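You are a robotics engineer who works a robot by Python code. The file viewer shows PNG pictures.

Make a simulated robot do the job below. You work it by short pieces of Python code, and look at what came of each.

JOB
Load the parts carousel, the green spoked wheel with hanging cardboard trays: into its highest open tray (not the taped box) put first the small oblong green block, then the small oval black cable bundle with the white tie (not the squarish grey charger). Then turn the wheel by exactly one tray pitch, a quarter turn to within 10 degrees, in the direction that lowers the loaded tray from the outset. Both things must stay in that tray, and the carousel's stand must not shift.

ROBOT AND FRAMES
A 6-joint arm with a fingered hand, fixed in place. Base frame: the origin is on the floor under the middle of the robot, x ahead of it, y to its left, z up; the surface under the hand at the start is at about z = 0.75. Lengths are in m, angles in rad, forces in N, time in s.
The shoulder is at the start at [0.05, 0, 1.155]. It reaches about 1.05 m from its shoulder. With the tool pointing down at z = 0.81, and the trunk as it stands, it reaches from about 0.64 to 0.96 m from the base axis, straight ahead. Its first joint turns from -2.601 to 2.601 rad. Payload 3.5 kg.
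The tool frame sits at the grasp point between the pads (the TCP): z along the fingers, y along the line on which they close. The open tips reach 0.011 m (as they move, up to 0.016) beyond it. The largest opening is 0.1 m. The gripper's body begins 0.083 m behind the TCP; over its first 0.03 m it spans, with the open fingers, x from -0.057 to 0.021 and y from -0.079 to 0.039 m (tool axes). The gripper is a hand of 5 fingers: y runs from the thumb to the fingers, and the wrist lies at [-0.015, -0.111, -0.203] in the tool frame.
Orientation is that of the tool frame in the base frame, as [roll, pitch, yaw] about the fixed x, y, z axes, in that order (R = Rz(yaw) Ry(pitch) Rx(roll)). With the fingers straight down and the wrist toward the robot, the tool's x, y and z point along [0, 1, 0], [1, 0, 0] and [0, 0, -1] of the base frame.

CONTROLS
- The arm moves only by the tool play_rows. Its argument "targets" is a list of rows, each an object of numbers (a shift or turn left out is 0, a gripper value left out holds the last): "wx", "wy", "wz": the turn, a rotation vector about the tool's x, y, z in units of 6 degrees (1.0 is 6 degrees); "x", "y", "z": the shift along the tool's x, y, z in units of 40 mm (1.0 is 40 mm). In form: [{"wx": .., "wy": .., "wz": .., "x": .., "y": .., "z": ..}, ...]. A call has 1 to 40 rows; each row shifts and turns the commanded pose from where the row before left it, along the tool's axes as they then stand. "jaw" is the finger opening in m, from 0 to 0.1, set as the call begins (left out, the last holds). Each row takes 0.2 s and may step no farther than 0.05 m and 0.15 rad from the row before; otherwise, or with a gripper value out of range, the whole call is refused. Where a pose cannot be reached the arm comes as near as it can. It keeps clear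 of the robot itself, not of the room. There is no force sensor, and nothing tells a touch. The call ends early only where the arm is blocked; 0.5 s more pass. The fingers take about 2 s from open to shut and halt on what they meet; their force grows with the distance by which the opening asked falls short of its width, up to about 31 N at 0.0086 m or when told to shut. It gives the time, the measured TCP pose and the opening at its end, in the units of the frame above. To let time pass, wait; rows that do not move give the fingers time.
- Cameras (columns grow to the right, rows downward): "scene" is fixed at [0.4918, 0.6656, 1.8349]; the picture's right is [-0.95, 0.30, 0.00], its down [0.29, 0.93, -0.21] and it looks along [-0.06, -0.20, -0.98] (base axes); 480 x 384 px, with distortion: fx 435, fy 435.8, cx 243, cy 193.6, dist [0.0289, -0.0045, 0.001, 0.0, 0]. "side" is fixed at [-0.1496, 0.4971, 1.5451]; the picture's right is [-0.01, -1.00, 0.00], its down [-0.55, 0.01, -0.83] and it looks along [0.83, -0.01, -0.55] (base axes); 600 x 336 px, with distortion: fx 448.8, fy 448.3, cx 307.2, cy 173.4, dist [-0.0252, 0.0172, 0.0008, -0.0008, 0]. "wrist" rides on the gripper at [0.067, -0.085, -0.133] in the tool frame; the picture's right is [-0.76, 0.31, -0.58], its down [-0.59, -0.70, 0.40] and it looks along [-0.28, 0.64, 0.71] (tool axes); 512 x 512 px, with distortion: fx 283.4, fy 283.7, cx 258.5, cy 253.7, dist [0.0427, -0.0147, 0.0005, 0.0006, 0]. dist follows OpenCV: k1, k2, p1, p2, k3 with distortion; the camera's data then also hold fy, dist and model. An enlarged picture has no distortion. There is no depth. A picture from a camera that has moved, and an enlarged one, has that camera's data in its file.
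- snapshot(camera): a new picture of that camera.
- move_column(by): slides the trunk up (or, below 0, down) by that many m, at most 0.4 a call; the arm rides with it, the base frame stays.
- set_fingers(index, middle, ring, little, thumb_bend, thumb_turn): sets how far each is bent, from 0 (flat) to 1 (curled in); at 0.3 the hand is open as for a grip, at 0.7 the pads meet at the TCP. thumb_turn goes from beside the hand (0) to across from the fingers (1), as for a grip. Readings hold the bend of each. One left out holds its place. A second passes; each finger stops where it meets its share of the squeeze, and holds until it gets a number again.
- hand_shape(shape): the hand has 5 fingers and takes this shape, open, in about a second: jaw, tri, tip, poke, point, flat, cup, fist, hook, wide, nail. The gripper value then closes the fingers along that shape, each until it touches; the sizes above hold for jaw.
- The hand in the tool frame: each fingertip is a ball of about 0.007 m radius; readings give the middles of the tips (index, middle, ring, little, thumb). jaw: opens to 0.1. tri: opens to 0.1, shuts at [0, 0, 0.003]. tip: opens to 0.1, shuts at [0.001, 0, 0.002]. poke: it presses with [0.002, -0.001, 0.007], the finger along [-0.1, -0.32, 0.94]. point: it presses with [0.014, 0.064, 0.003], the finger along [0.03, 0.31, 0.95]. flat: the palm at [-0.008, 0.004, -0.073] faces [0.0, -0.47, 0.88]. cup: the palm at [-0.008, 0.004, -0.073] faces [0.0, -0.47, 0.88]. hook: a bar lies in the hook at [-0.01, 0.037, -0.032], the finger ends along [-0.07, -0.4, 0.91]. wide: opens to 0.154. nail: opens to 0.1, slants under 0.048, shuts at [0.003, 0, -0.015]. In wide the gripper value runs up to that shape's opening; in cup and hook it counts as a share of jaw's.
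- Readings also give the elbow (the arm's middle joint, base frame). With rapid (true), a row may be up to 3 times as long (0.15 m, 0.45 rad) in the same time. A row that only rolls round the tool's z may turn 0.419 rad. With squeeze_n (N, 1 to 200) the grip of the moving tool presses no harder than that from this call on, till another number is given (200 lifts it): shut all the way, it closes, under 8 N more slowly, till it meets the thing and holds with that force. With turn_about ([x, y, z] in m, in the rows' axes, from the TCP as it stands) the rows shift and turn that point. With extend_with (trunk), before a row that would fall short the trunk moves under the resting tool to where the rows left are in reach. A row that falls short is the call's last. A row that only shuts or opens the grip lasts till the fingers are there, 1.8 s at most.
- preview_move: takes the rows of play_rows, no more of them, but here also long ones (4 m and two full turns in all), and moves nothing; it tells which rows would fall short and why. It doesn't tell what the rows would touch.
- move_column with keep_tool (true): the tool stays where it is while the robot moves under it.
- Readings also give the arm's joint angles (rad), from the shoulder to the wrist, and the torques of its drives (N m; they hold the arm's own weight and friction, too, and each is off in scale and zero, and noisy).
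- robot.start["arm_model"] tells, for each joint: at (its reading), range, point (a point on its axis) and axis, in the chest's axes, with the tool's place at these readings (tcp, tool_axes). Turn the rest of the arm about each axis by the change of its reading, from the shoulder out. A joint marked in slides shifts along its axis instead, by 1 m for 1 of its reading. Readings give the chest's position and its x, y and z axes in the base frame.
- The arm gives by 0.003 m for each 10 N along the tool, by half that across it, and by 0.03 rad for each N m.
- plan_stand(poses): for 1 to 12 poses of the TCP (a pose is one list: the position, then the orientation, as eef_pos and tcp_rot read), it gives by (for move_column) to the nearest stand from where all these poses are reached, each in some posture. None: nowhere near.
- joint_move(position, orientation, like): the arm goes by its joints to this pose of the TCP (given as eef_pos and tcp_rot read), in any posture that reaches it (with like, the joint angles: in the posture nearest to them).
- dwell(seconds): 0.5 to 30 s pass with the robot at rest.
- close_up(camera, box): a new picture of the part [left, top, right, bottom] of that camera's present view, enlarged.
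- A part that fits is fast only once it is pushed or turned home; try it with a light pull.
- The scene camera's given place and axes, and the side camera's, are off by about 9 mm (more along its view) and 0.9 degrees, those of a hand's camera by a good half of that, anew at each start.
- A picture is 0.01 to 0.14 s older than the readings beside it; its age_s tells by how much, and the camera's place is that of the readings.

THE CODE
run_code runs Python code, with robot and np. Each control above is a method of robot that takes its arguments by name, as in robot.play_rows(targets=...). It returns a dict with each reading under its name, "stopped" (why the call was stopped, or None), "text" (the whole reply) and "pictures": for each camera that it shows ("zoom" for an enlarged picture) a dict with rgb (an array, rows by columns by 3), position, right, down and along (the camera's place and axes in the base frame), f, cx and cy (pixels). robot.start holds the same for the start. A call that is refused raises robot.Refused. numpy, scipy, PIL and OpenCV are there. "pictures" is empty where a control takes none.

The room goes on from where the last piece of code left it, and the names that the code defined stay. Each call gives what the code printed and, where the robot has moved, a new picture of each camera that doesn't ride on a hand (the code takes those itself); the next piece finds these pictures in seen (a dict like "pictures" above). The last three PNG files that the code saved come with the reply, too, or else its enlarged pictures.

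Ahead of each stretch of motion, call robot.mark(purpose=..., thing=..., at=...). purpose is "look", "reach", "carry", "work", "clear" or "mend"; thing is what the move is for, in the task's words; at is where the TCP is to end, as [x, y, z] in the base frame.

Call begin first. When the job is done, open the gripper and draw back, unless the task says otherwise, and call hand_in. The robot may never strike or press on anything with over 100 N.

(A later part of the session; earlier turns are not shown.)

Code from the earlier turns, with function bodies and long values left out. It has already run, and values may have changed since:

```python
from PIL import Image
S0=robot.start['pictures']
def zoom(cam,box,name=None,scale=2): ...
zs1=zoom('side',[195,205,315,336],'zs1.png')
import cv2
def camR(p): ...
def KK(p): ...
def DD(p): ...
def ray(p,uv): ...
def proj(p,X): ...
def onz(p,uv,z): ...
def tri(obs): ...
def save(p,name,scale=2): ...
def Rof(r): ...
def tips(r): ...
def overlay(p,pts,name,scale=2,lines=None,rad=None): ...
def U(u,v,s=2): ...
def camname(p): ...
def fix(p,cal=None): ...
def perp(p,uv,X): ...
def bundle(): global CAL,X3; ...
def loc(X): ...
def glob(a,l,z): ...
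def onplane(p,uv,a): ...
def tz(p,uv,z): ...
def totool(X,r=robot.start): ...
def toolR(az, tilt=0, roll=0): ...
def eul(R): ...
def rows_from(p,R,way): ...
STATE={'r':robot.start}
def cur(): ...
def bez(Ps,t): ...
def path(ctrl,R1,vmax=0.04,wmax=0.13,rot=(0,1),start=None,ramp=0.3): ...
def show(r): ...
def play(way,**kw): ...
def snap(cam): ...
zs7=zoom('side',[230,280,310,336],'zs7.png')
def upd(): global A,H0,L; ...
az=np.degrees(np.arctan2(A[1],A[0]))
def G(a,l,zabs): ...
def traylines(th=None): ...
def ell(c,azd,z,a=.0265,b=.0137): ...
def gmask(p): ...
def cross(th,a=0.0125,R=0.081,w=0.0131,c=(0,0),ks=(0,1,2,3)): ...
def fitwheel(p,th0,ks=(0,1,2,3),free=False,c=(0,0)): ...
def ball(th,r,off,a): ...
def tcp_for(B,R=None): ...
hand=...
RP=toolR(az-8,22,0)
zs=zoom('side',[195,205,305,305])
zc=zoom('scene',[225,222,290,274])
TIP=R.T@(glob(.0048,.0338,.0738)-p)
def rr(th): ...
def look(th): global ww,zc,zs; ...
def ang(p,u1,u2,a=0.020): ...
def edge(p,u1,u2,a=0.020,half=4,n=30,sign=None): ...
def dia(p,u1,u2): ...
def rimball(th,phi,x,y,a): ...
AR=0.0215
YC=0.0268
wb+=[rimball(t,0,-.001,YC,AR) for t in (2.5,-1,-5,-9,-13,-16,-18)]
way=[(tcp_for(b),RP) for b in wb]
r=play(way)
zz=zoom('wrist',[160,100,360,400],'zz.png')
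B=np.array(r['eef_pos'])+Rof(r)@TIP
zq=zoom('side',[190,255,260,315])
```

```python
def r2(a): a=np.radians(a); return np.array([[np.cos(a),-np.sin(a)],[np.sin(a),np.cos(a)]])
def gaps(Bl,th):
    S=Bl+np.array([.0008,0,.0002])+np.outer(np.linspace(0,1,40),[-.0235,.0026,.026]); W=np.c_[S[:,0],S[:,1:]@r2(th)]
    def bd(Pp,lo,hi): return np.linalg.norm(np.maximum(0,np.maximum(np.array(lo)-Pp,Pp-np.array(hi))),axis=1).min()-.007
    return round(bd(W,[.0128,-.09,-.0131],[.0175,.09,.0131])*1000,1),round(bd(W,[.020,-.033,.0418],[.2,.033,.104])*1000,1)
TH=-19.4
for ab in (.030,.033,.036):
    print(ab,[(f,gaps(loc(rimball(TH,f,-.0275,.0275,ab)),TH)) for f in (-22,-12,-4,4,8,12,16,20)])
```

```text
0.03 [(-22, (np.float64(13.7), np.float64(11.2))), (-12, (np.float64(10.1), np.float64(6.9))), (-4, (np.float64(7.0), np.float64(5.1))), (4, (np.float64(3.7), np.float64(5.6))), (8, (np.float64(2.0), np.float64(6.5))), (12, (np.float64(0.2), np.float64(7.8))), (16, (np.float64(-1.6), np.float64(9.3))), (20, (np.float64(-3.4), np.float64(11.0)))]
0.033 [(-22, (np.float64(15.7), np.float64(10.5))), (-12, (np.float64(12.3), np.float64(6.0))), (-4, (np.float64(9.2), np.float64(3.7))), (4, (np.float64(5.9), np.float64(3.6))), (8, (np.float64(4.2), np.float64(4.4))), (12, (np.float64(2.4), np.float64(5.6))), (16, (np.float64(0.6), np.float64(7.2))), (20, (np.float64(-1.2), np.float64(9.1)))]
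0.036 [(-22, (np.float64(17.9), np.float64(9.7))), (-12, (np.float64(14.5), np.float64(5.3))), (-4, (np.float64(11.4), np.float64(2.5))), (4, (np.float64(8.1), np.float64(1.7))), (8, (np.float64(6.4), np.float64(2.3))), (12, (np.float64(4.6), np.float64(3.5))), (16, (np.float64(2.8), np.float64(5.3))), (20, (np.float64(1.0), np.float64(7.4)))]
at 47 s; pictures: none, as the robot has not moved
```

```python
wb=[rimball(TH,-22.5,-.016,.032,.023),rimball(TH,-22.5,-.022,.033,.029),rimball(TH,-22.5,-.026,.030,.032)]
wb+=[rimball(TH,f,-.0272,.0277,a) for f,a in ((-20,.032),(-14,.032),(-7,.032),(0,.032),(6,.0325),(11,.033),(14,.0335))]
for b in wb: print(loc(b),gaps(loc(b),TH))
way=[(tcp_for(b),RP) for b in wb]
robot.mark(purpose='work',thing='loaded tray, kept upright',at=[float(x) for x in way[-1][0]])
r=play(way); print('ball',loc(np.array(r['eef_pos'])+Rof(r)@TIP),loc(wb[-1]))
look(-19.4); zz=zoom('wrist',[160,100,360,400],'zz.png')
```

```text
[0.023  0.0739 0.0088] (np.float64(13.9), np.float64(24.6))
[0.029  0.0687 0.012 ] (np.float64(17.5), np.float64(17.3))
[0.032  0.0639 0.0108] (np.float64(17.0), np.float64(12.6))
[0.032  0.0603 0.0084] (np.float64(14.5), np.float64(10.1))
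[0.032  0.0567 0.0066] (np.float64(12.5), np.float64(7.4))
[0.032  0.0528 0.0039] (np.float64(9.9), np.float64(4.9))
[0.032  0.0492 0.0008] (np.float64(7.1), np.float64(3.9))
[ 0.0325  0.0465 -0.0022] (np.float64(4.9), np.float64(4.2))
[ 0.033   0.0444 -0.0049] (np.float64(3.1), np.float64(5.2))
[ 0.0335  0.0433 -0.0066] (np.float64(2.1), np.float64(5.8))
stopped None
time_s 49.9
eef_pos [0.4236, 0.5911, 0.8889]
tcp_rot [2.763, 0.002, 2.167]
opening 0.093
shape point
bend [0.26, 1.0, 1.0, 1.0, 1.0, 0.87]
fingertips [[0.0135, 0.063, -0.0044], [-0.0089, -0.0194, -0.045], [-0.0226, -0.0216, -0.0509], [-0.0346, -0.0191, -0.0533], [0.0169, 0.0296, -0.0244]]
joint angles [-1.114, 1.353, 0.0, 0.066, -0.883, -0.579, 1.084]
joint torques [1.13, 17.03, -1.99, -4.05, -0.32, 0.39, -0.1]
err [ 0.0011 -0.0012  0.0004] [-0.0047  0.0033  0.0002] 10
ball [ 0.0336  0.0417 -0.0065] [ 0.0335  0.0433 -0.0066]
at 50 s; pictures: scene, side, s.png, z.png, zz.png
```

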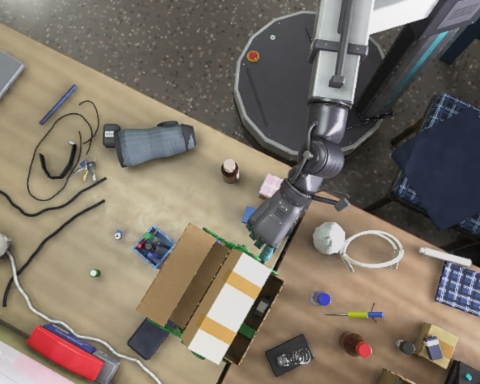

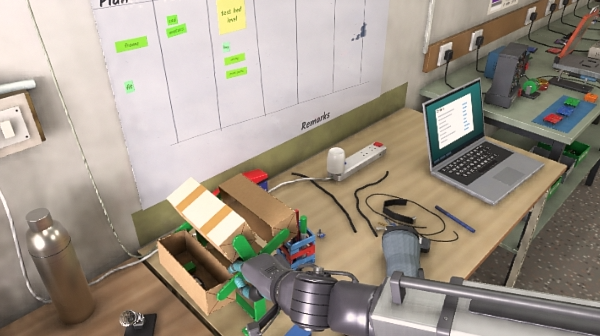

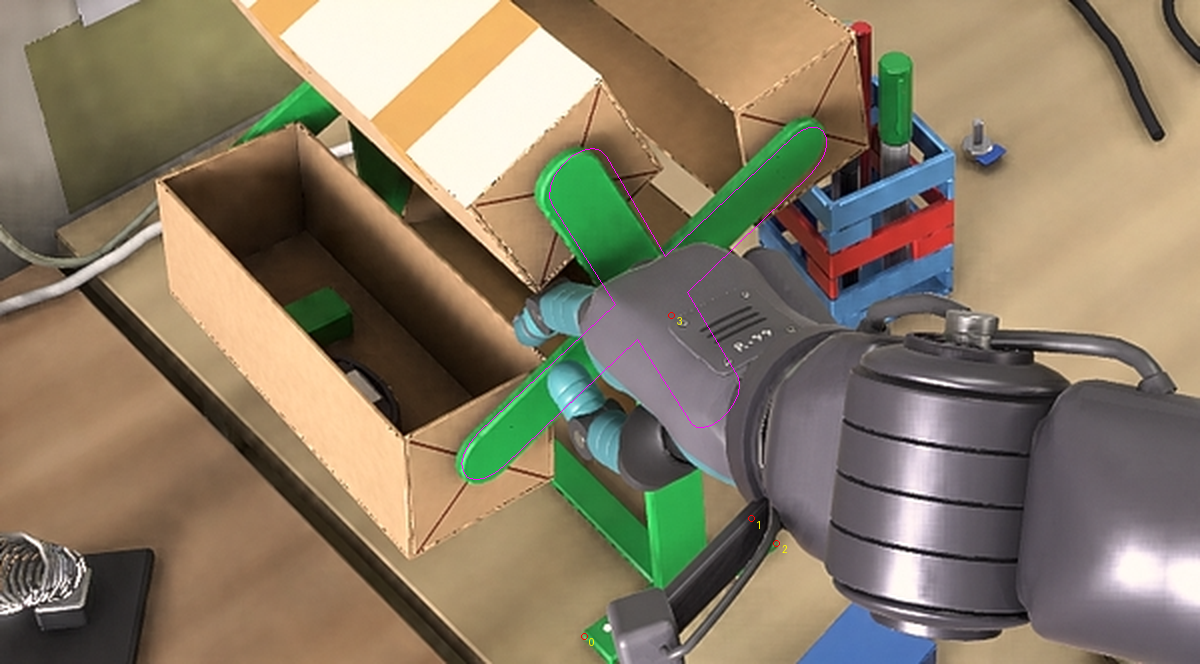

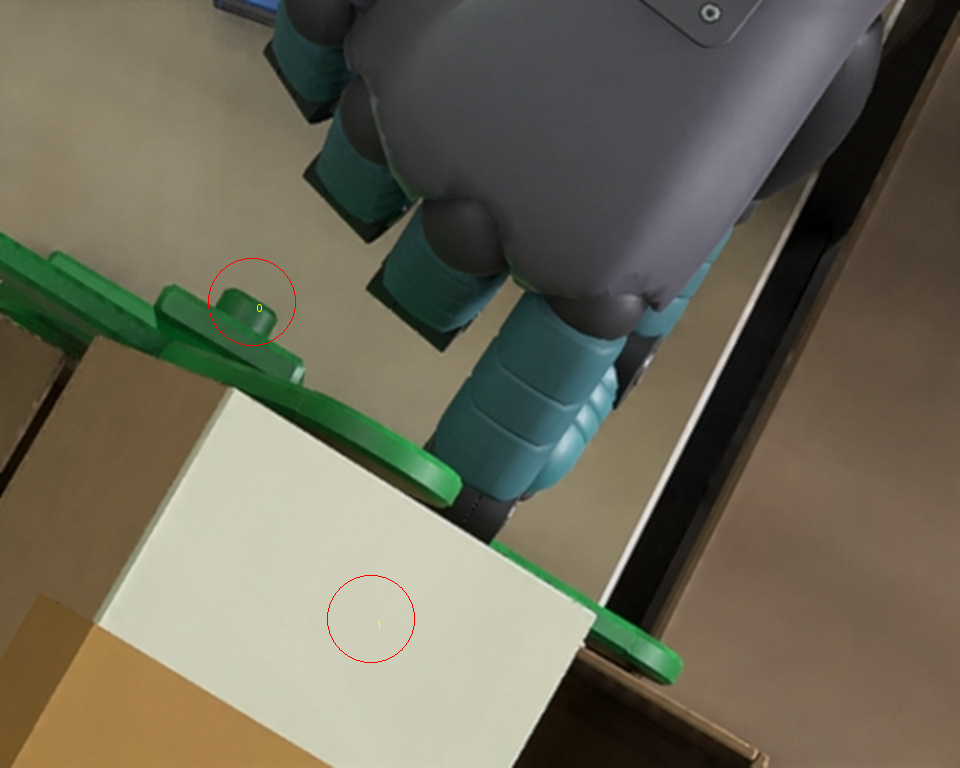

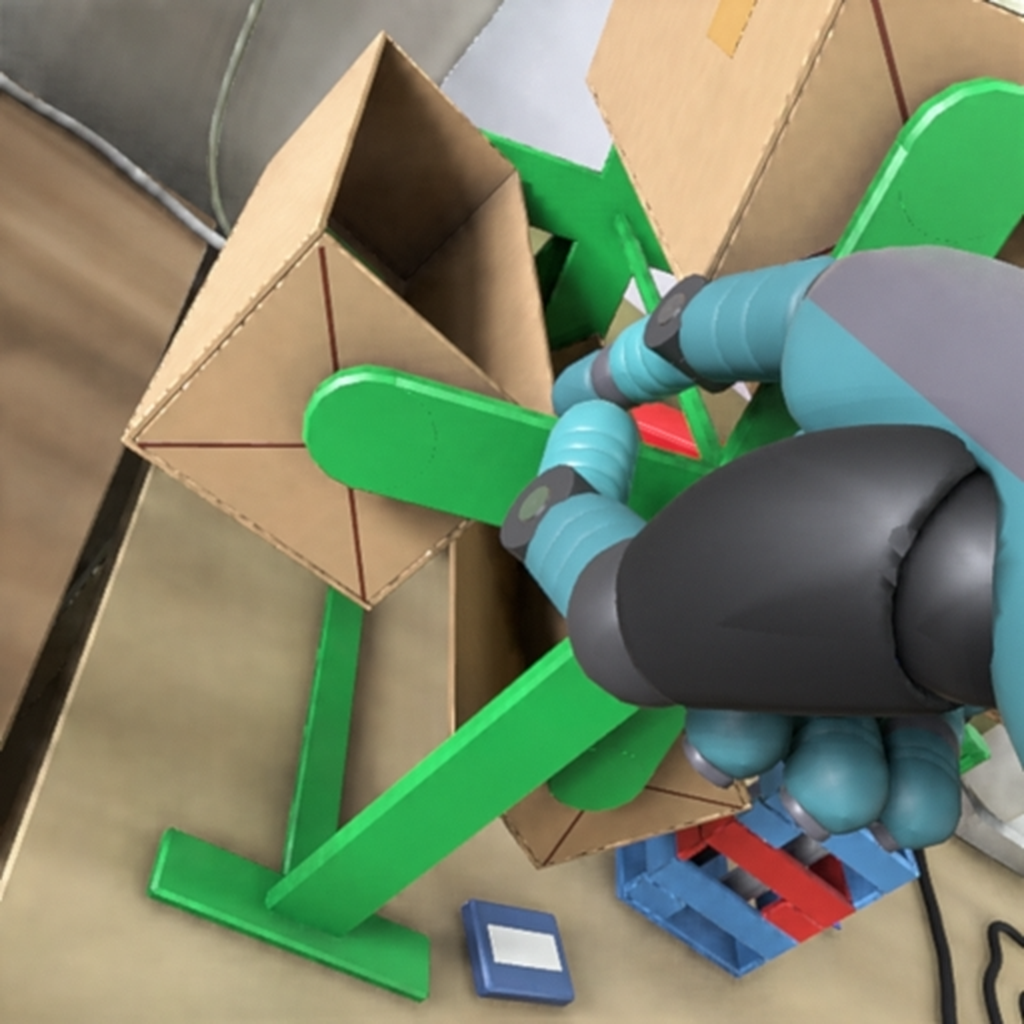

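```python
print('wheel',fitwheel(zs,-20,ks=(1,2)))
print('loaded rim far',ang(zs,(301,123),(157,180),.2075),'wall',ang(zs,(407,433),(412,557)))
print('wrist wall',ang(zz,(323,229),(122,439)),'bottom',ang(zz,(122,439),(368,610)))
print('taped top',ang(zs,(601,77),(466,207)))
print('opening',r['opening'])
zq=zoom('side',[200,245,270,305]);B=np.array(r['eef_pos'])+Rof(r)@TIP;overlay(fix(zq),np.array([B]),'zq.png',rad=.007,lines=cross(-20.5))
```

```text
wheel -21.75
loaded rim far (array([ 0.0418, -0.0115]), array([ 0.1074, -0.0043]), 6.2, 0.066) wall (array([ 0.1051, -0.0027]), array([ 0.1115, -0.0654]), -84.1, 0.0631)
wrist wall (array([ 0.1078, -0.0058]), array([ 0.1139, -0.0663]), -84.2, 0.0608) bottom (array([ 0.1139, -0.0663]), array([ 0.0497, -0.0721]), -174.8, 0.0645)
taped top (array([0.009 , 0.1102]), array([0.0691, 0.0849]), -22.8, 0.0653)
opening 0.093
at 50 s; pictures: zq.png
```

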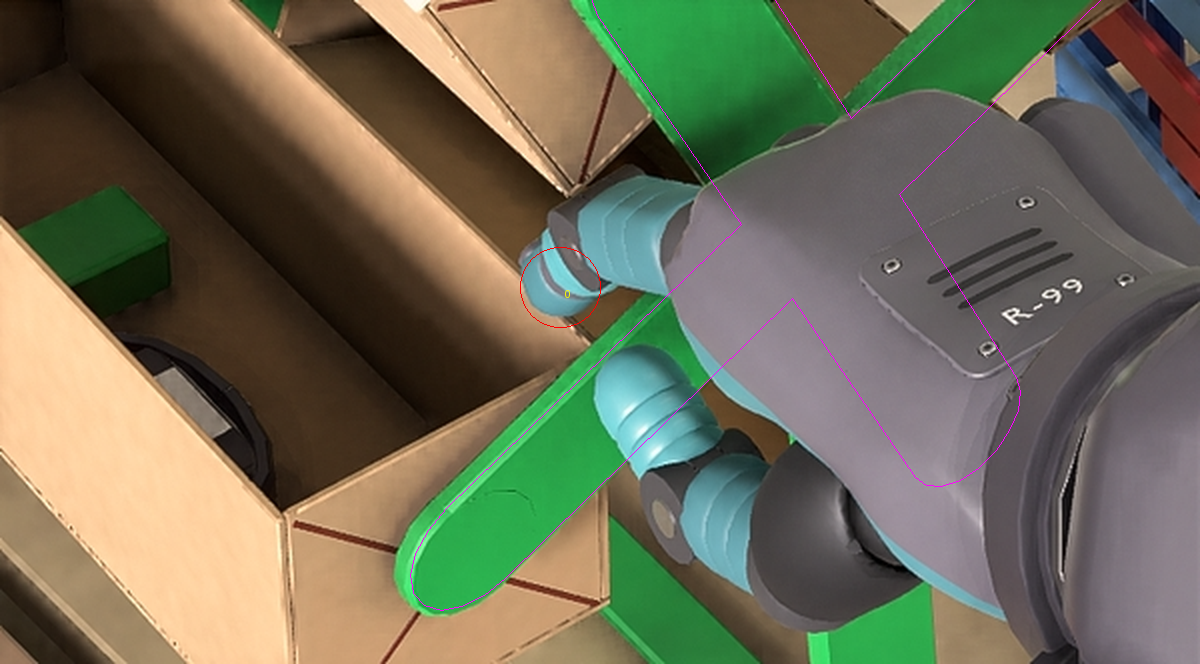

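```python
TH=-21; AB=0.0106
wb=[glob(.030,.047,-.003),glob(.023,.055,.001),glob(.015,.065,.002),ball(TH,.068,.0255,AB),ball(TH,.068,.021,AB)]
for b in wb: print(loc(b),gaps(loc(b),TH))
wb+=[ball(t,.068,.0184,AB) for t in (-22.5,-26,-30,-34,-38,-42,-45,-46.8)]
way=[(tcp_for(b),RP) for b in wb]
robot.mark(purpose='work',thing='carousel wheel',at=[float(x) for x in way[-1][0]])
r=play(way); print('ball',loc(np.array(r['eef_pos'])+Rof(r)@TIP),loc(wb[-1]))
look(-47); zz=zoom('wrist',[160,100,360,400],'zz.png')
print('wheel',fitwheel(zs,-47,ks=(1,2)))
```

```text
[ 0.03   0.047 -0.003] (np.float64(3.5), np.float64(5.6))
[0.023 0.055 0.001] (np.float64(3.0), np.float64(11.2))
[0.015 0.065 0.002] (np.float64(5.2), np.float64(21.4))
[ 0.0106  0.0726 -0.0006] (np.float64(5.7), np.float64(30.3))
[ 0.0106  0.071  -0.0048] (np.float64(1.2), np.float64(31.3))
stopped None
time_s 53.0
eef_pos [0.393, 0.5913, 0.8577]
tcp_rot [2.755, -0.001, 2.165]
opening 0.0
shape point
bend [0.25, 1.0, 1.0, 1.0, 1.0, 0.87]
fingertips [[0.0145, 0.0618, -0.0035], [-0.0089, -0.0194, -0.045], [-0.0226, -0.0216, -0.0509], [-0.0346, -0.0191, -0.0533], [0.0169, 0.0296, -0.0244]]
joint angles [-1.166, 1.288, 0.0, 0.059, -1.009, -0.578, 1.246]
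joint torques [1.04, 17.1, -1.72, -5.47, -0.3, 0.3, -0.13]
err [-0.0014  0.002  -0.0004] [ 0.0023 -0.0016 -0.0018] 13
ball [ 0.0108  0.0622 -0.0372] [ 0.0106  0.06   -0.037 ]
wheel -47.0
at 53 s; pictures: scene, side, s.png, z.png, zz.png
```

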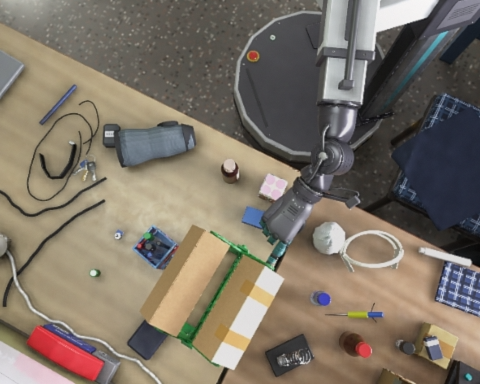

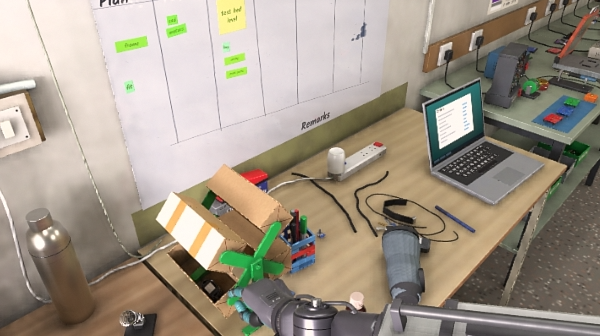

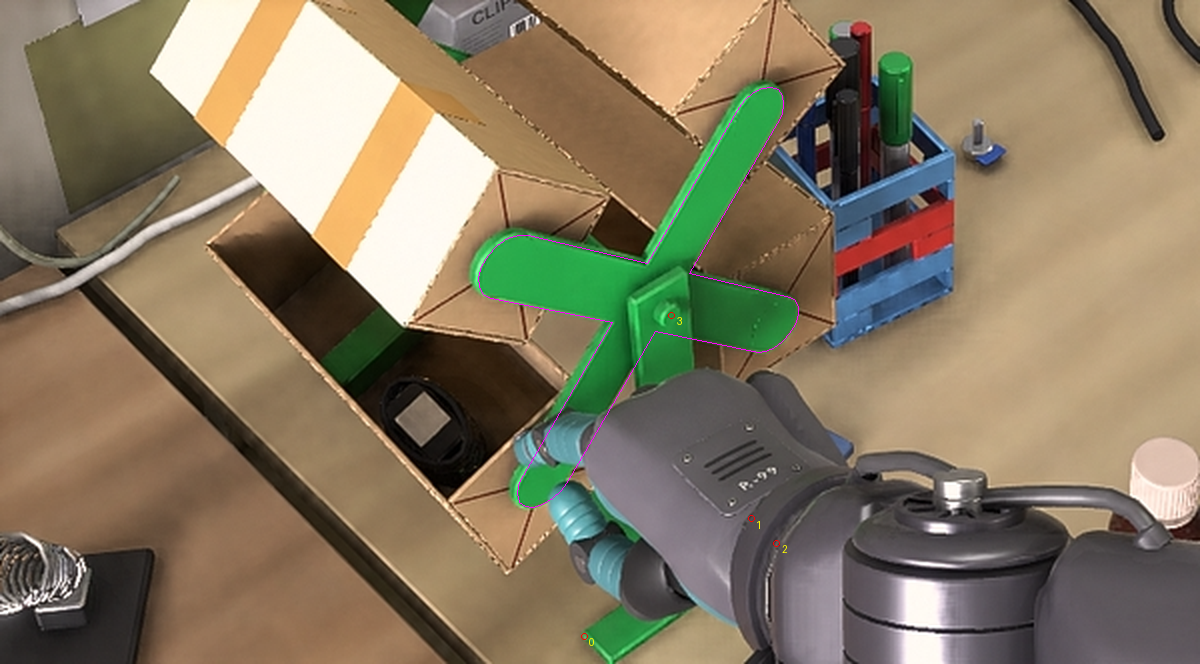

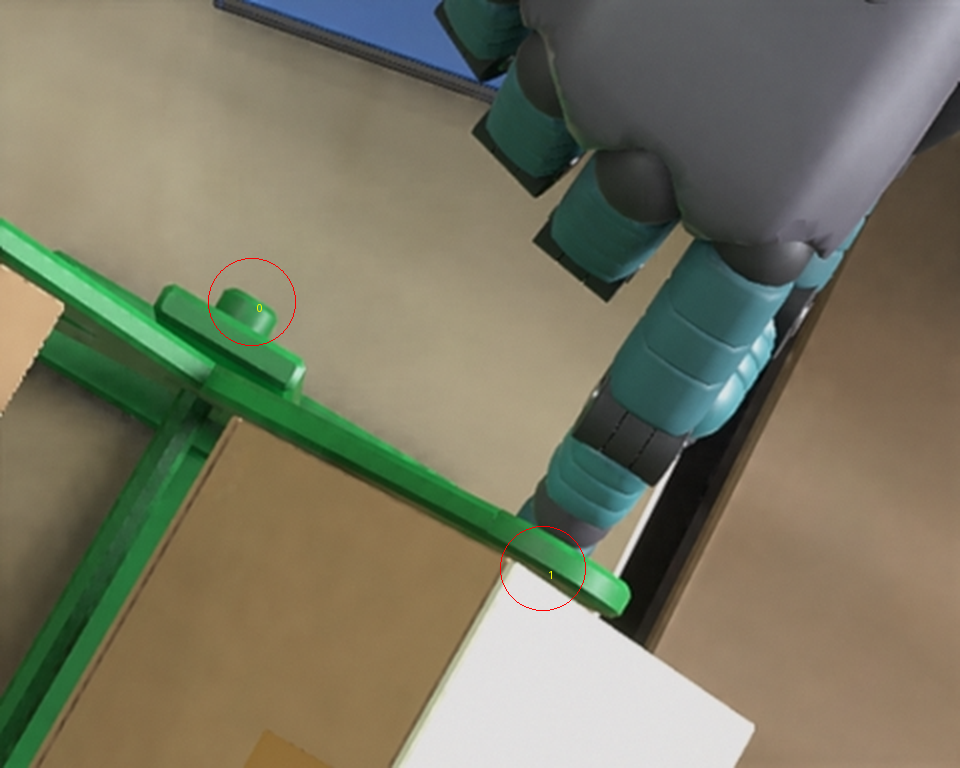

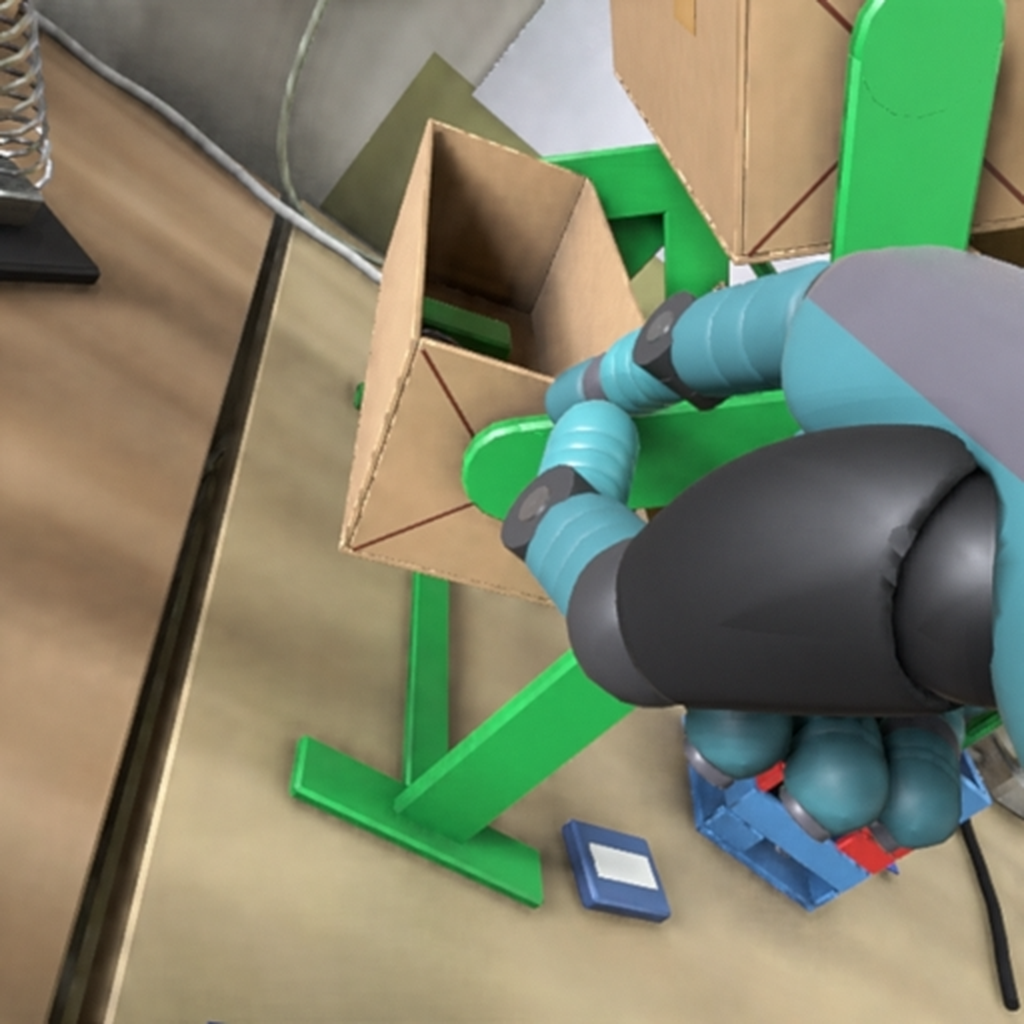

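```python
p,R=cur(); B0=p+R@TIP; RE=toolR(az-8,5,0)
wb=path([glob(-.008,.075,-.027),glob(-.055,.09,-.015),glob(-.045,.06,.10),glob(-.04,.02,.22)],RE,vmax=0.04,wmax=.09,rot=(.2,.9),start=(B0,R))
way=[(b-S@TIP,S) for b,S in wb]
for q,S in way:
    pts=np.array([loc(x) for x in q+hand@S.T]); print(loc(q+S@TIP),'front',round(pts[:,0].max(),3),'boom',round(np.linalg.norm(q+S@hand[-1]-[.05,0,1.155]),3))
pv=robot.preview_move(targets=rows_from(*cur(),way)); print(pv['text'])
if 'every row is in reach' in pv['text']:
    robot.mark(purpose='clear',thing='carousel wheel',at=[float(x) for x in way[-1][0]])
    r=play(way)
    r=robot.hand_shape(shape='jaw'); show(r)
    zsB=zoom('side',[200,205,320,336]); zsG=zoom('side',[230,280,310,336])
    print('wheel',fitwheel(zsB,-47),fitwheel(zsB,-47,free=True))
    zs=zoom('side',[140,160,330,336]); overlay(fix(zs),np.array([X3[k] for k in('footL','footR','footR2','peg')]),'s.png',lines=cross(-47))
    zq=zoom('side',[160,240,250,320],'zq.png'); ww=snap('wrist'); save(ww,'w.png')
```

```text
[ 0.0017  0.0674 -0.0325] front 0.003 boom 0.534
[-0.0161  0.0738 -0.0183] front -0.014 boom 0.518
[-0.0323  0.0741  0.0121] front -0.03 boom 0.498
[-0.04    0.0687  0.0473] front -0.038 boom 0.487
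[-0.043   0.0607  0.0828] front -0.041 boom 0.485
[-0.0436  0.0514  0.1182] front -0.042 boom 0.489
[-0.0428  0.0412  0.1533] front -0.041 boom 0.5
[-0.0415  0.0309  0.1864] front -0.039 boom 0.515
[-0.0405  0.0236  0.209 ] front -0.038 boom 0.522
[-0.04  0.02  0.22] front -0.038 boom 0.524
every row is in reach
fingertips at the last pose, as now bent (base frame): [[0.424, 0.569, 1.141], [0.367, 0.502, 1.176], [0.372, 0.489, 1.182], [0.381, 0.481, 1.185], [0.395, 0.552, 1.159]]
stopped None
time_s 55.4
eef_pos [0.381, 0.5232, 1.132]
tcp_rot [3.054, 0.001, 2.167]
opening 0.0933
shape point
bend [0.26, 1.0, 1.0, 1.0, 1.0, 0.87]
fingertips [[0.0134, 0.0628, -0.0045], [-0.0089, -0.0194, -0.045], [-0.0226, -0.0216, -0.0509], [-0.0346, -0.0191, -0.0533], [0.0169, 0.0296, -0.0244]]
joint angles [-1.079, 1.902, 0.0, 0.044, -0.332, -1.246, 0.482]
joint torques [1.14, 15.79, -1.7, 8.81, -0.26, 0.74, -0.1]
err [ 0.0016  0.0004 -0.0008] [-0.0006 -0.0008  0.0002] 10
stopped None
time_s 56.3
eef_pos [0.3806, 0.5231, 1.1322]
tcp_rot [3.052, 0.001, 2.167]
opening 0.0983
shape jaw
bend [0.3, 0.35, 0.33, 0.43, 0.3, 0.97]
fingertips [[0.007, 0.0551, 0.0001], [-0.011, 0.0511, 0.0055], [-0.0272, 0.0519, 0.0017], [-0.0446, 0.0421, -0.0161], [0.0017, -0.0555, 0.0039]]
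joint angles [-1.079, 1.904, 0.0, 0.044, -0.333, -1.246, 0.483]
joint torques [1.15, 16.77, -1.92, 8.97, -0.24, 0.8, -0.14]
wheel -46.75 [-46.8082   0.3019   0.2823]
at 56 s; pictures: scene, side, s.png, zq.png, w.png
```

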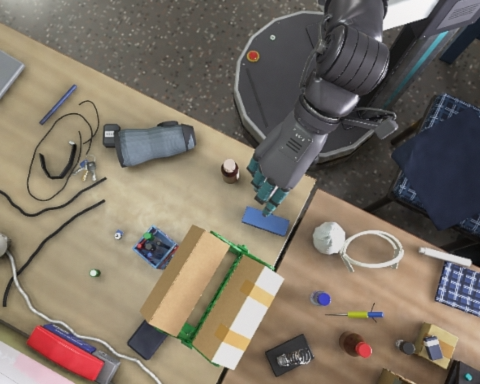

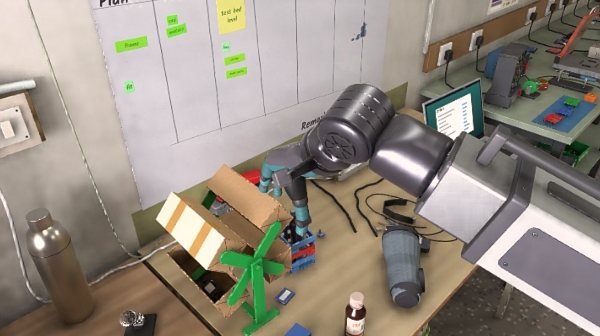

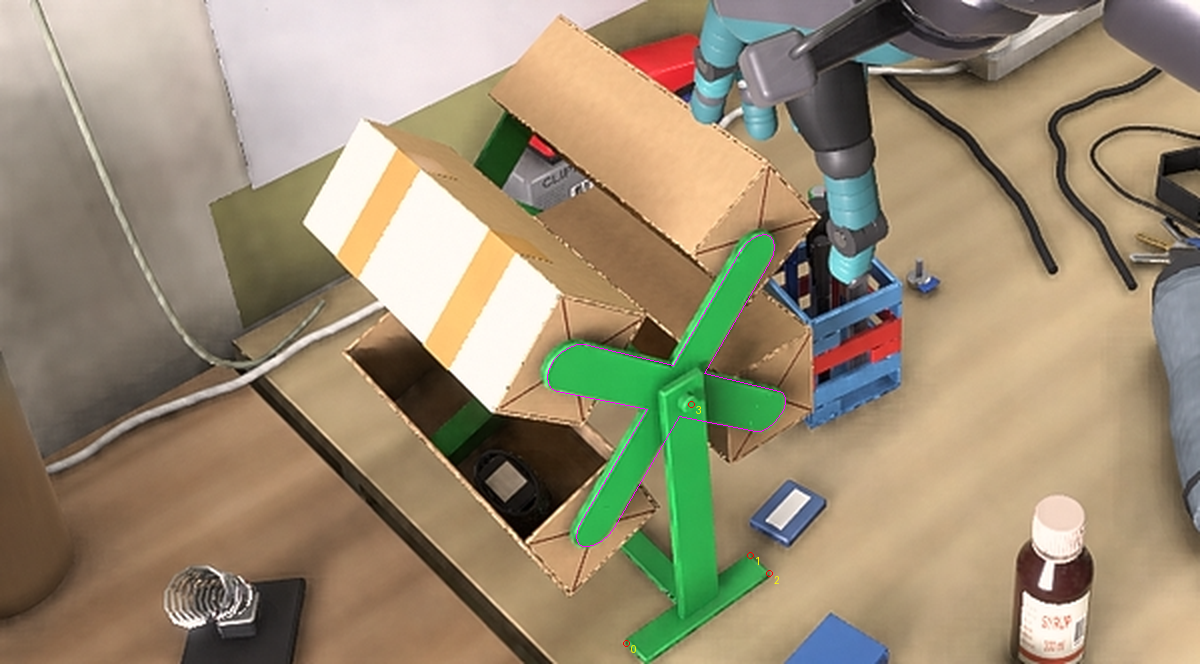

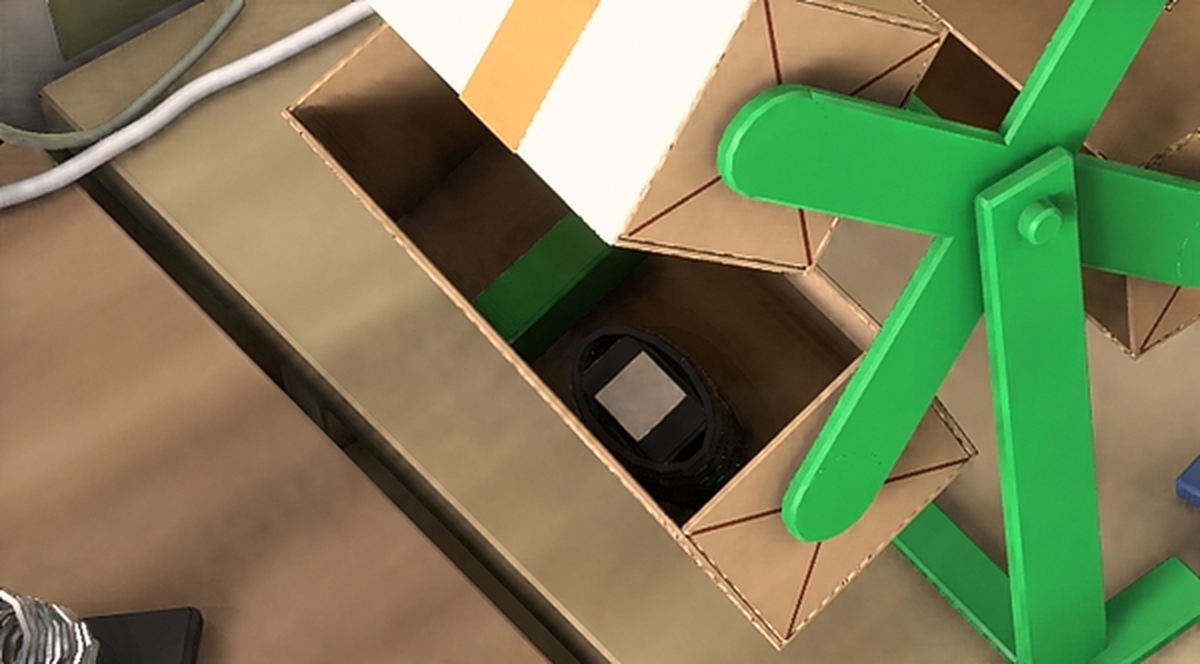

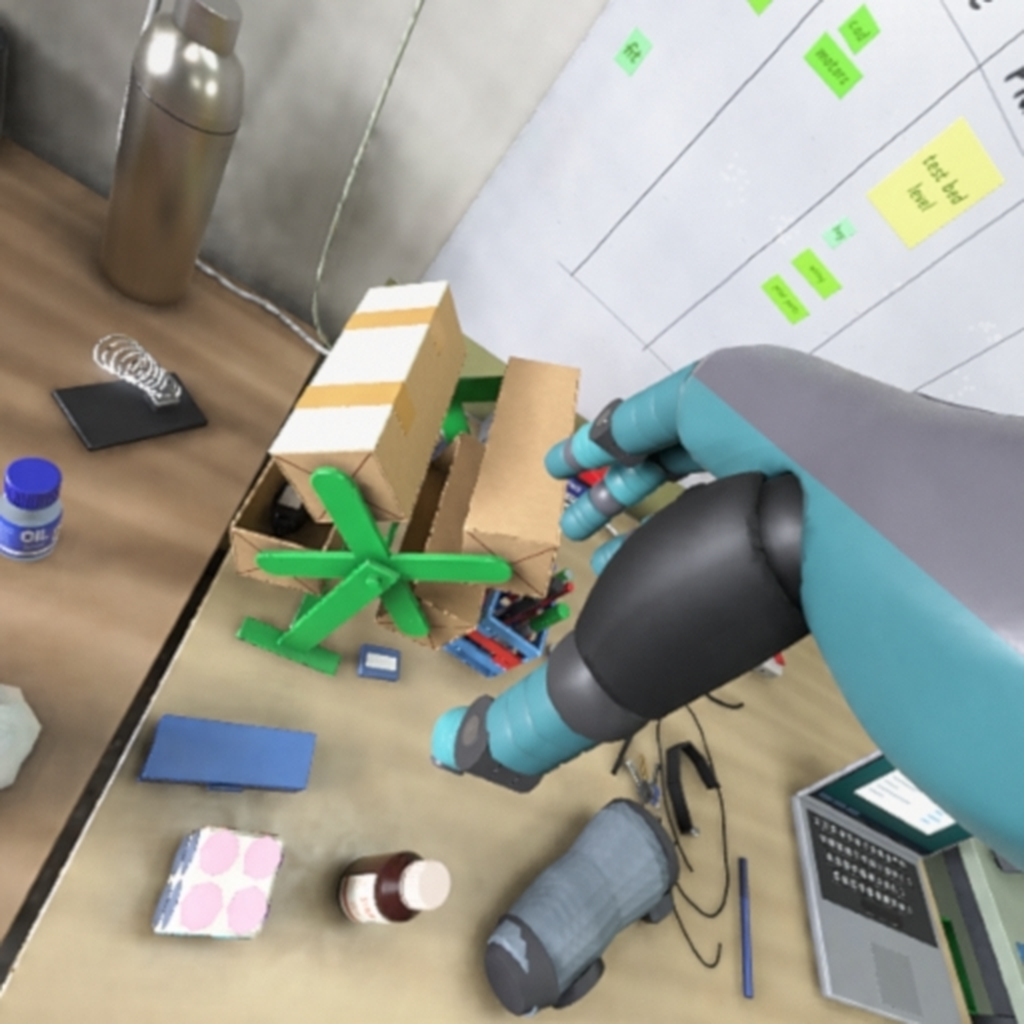

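```python
r=robot.dwell(seconds=3); STATE['r']=r
zsB=zoom('side',[200,205,320,336]); zsG=zoom('side',[230,280,310,336]); zq2=zoom('side',[160,240,250,320])
print('wheel',fitwheel(zsB,-47,free=True),'start',fitwheel(zs1,43,free=True))
print('tray',ang(zq2,(683,532),(781,648)))
def track(pa,pb,pts,a=None):
    g1=cv2.cvtColor(pa['rgb'],cv2.COLOR_RGB2GRAY);g2=cv2.cvtColor(pb['rgb'],cv2.COLOR_RGB2GRAY)
    g1=(np.clip(gmask(pa),0,.6)*400).astype(np.uint8) if a else g1; g2=(np.clip(gmask(pb),0,.6)*400).astype(np.uint8) if a else g2
    p1=np.array([U(*v) for v in pts],np.float32)[:,None]; p2,_,_=cv2.calcOpticalFlowPyrLK(g1,g2,p1,None,winSize=(21,21),maxLevel=2); return p1[:,0],p2[:,0]
p1,p2=track(zs7,zsG,[(267,597),(654,323),(716,385)],a=1)
print('foot shift mm',[(tz(zs7,b,.754)-tz(zs7,a_,.754))[:2]*1000 for a_,b in zip(p1,p2)])
p1,p2=track(zq,zq2,[(683,532),(781,648),(975,453),(640,395)]); print('creep px',p2-p1)
sc=snap('scene'); Image.fromarray(np.hstack([S0['scene']['rgb'],sc['rgb']])).resize((1920,768),Image.LANCZOS).save('cmp.png')
```

```text
wheel [-46.816    0.2549   0.2648] start [43.0842  0.0704  0.4497]
tray (array([ 0.0932, -0.0494]), array([ 0.0728, -0.1075]), -109.4, 0.0616)
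foot shift mm [array([ 0.0107, -0.0096]), array([-0.0347,  0.0137]), array([-0.0063, -0.0105])]
creep px [[-0.0027  0.0018]
 [ 0.0002 -0.0038]
 [ 0.0021  0.0049]
 [ 0.0024 -0.0413]]
at 59 s; pictures: scene, side, cmp.png
```

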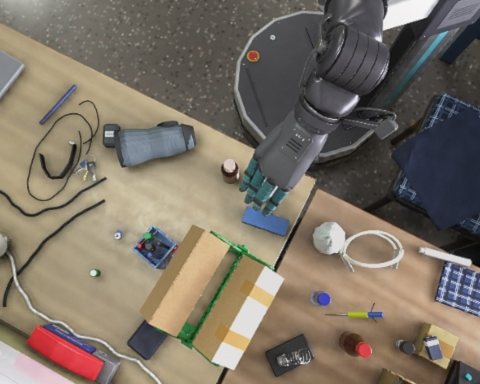

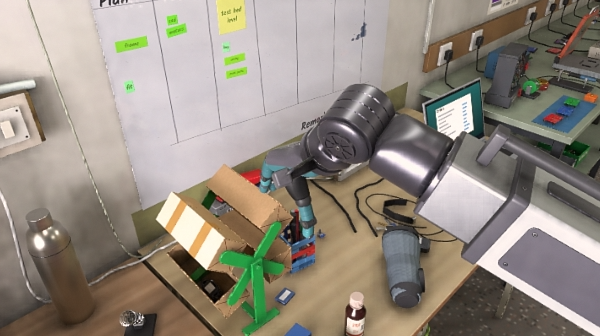

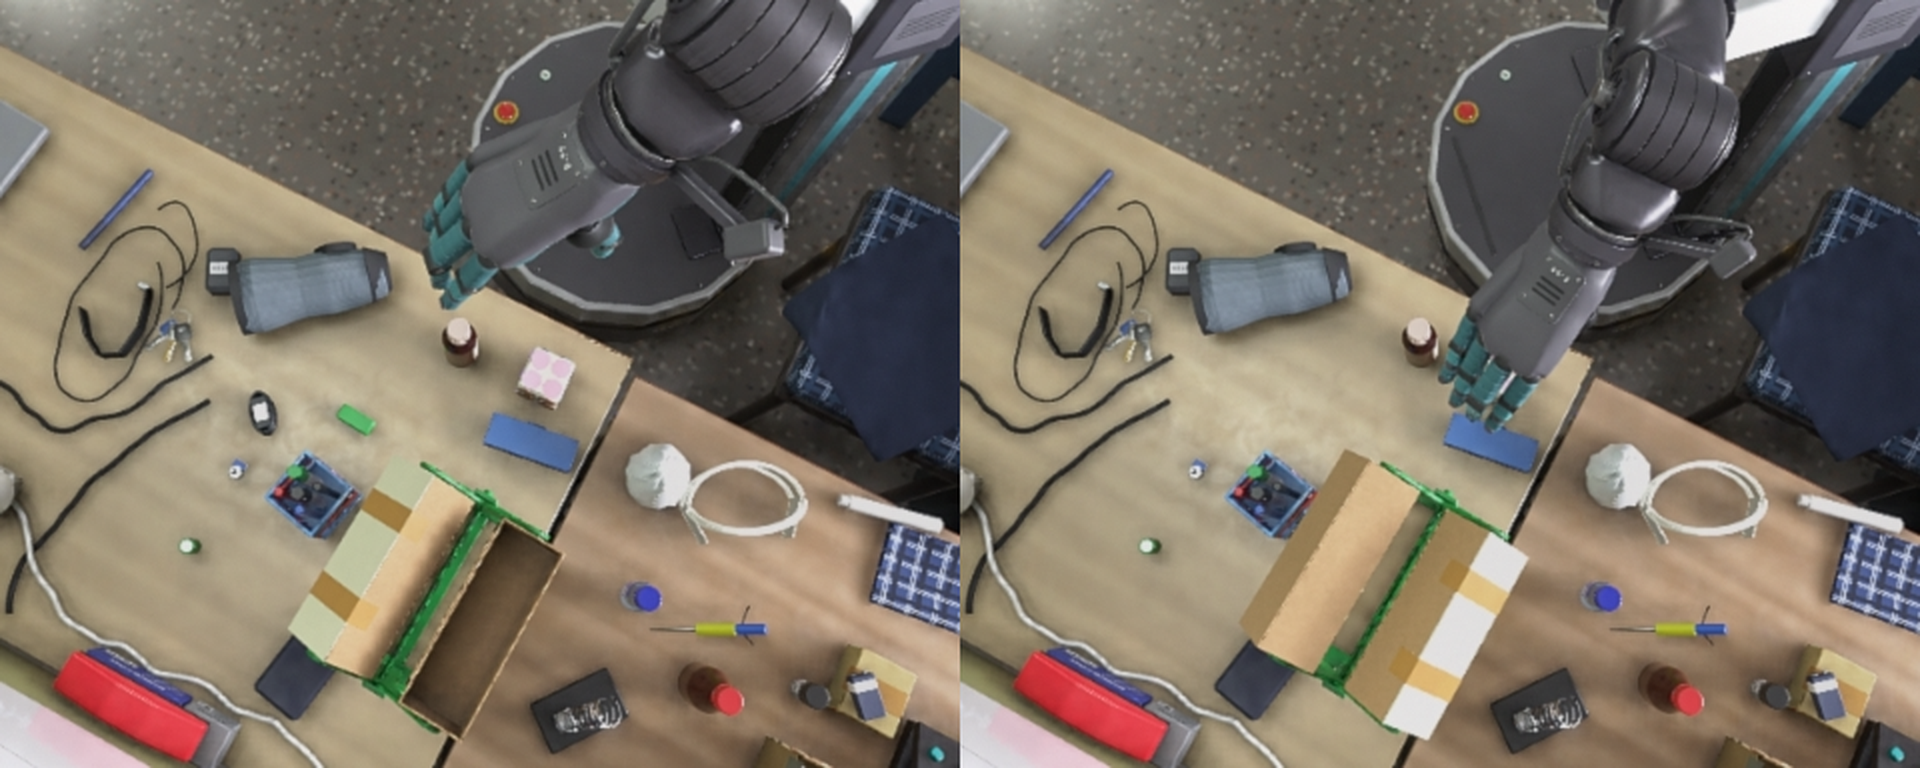

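Request:
hand_in()

```text
Handed in.
```

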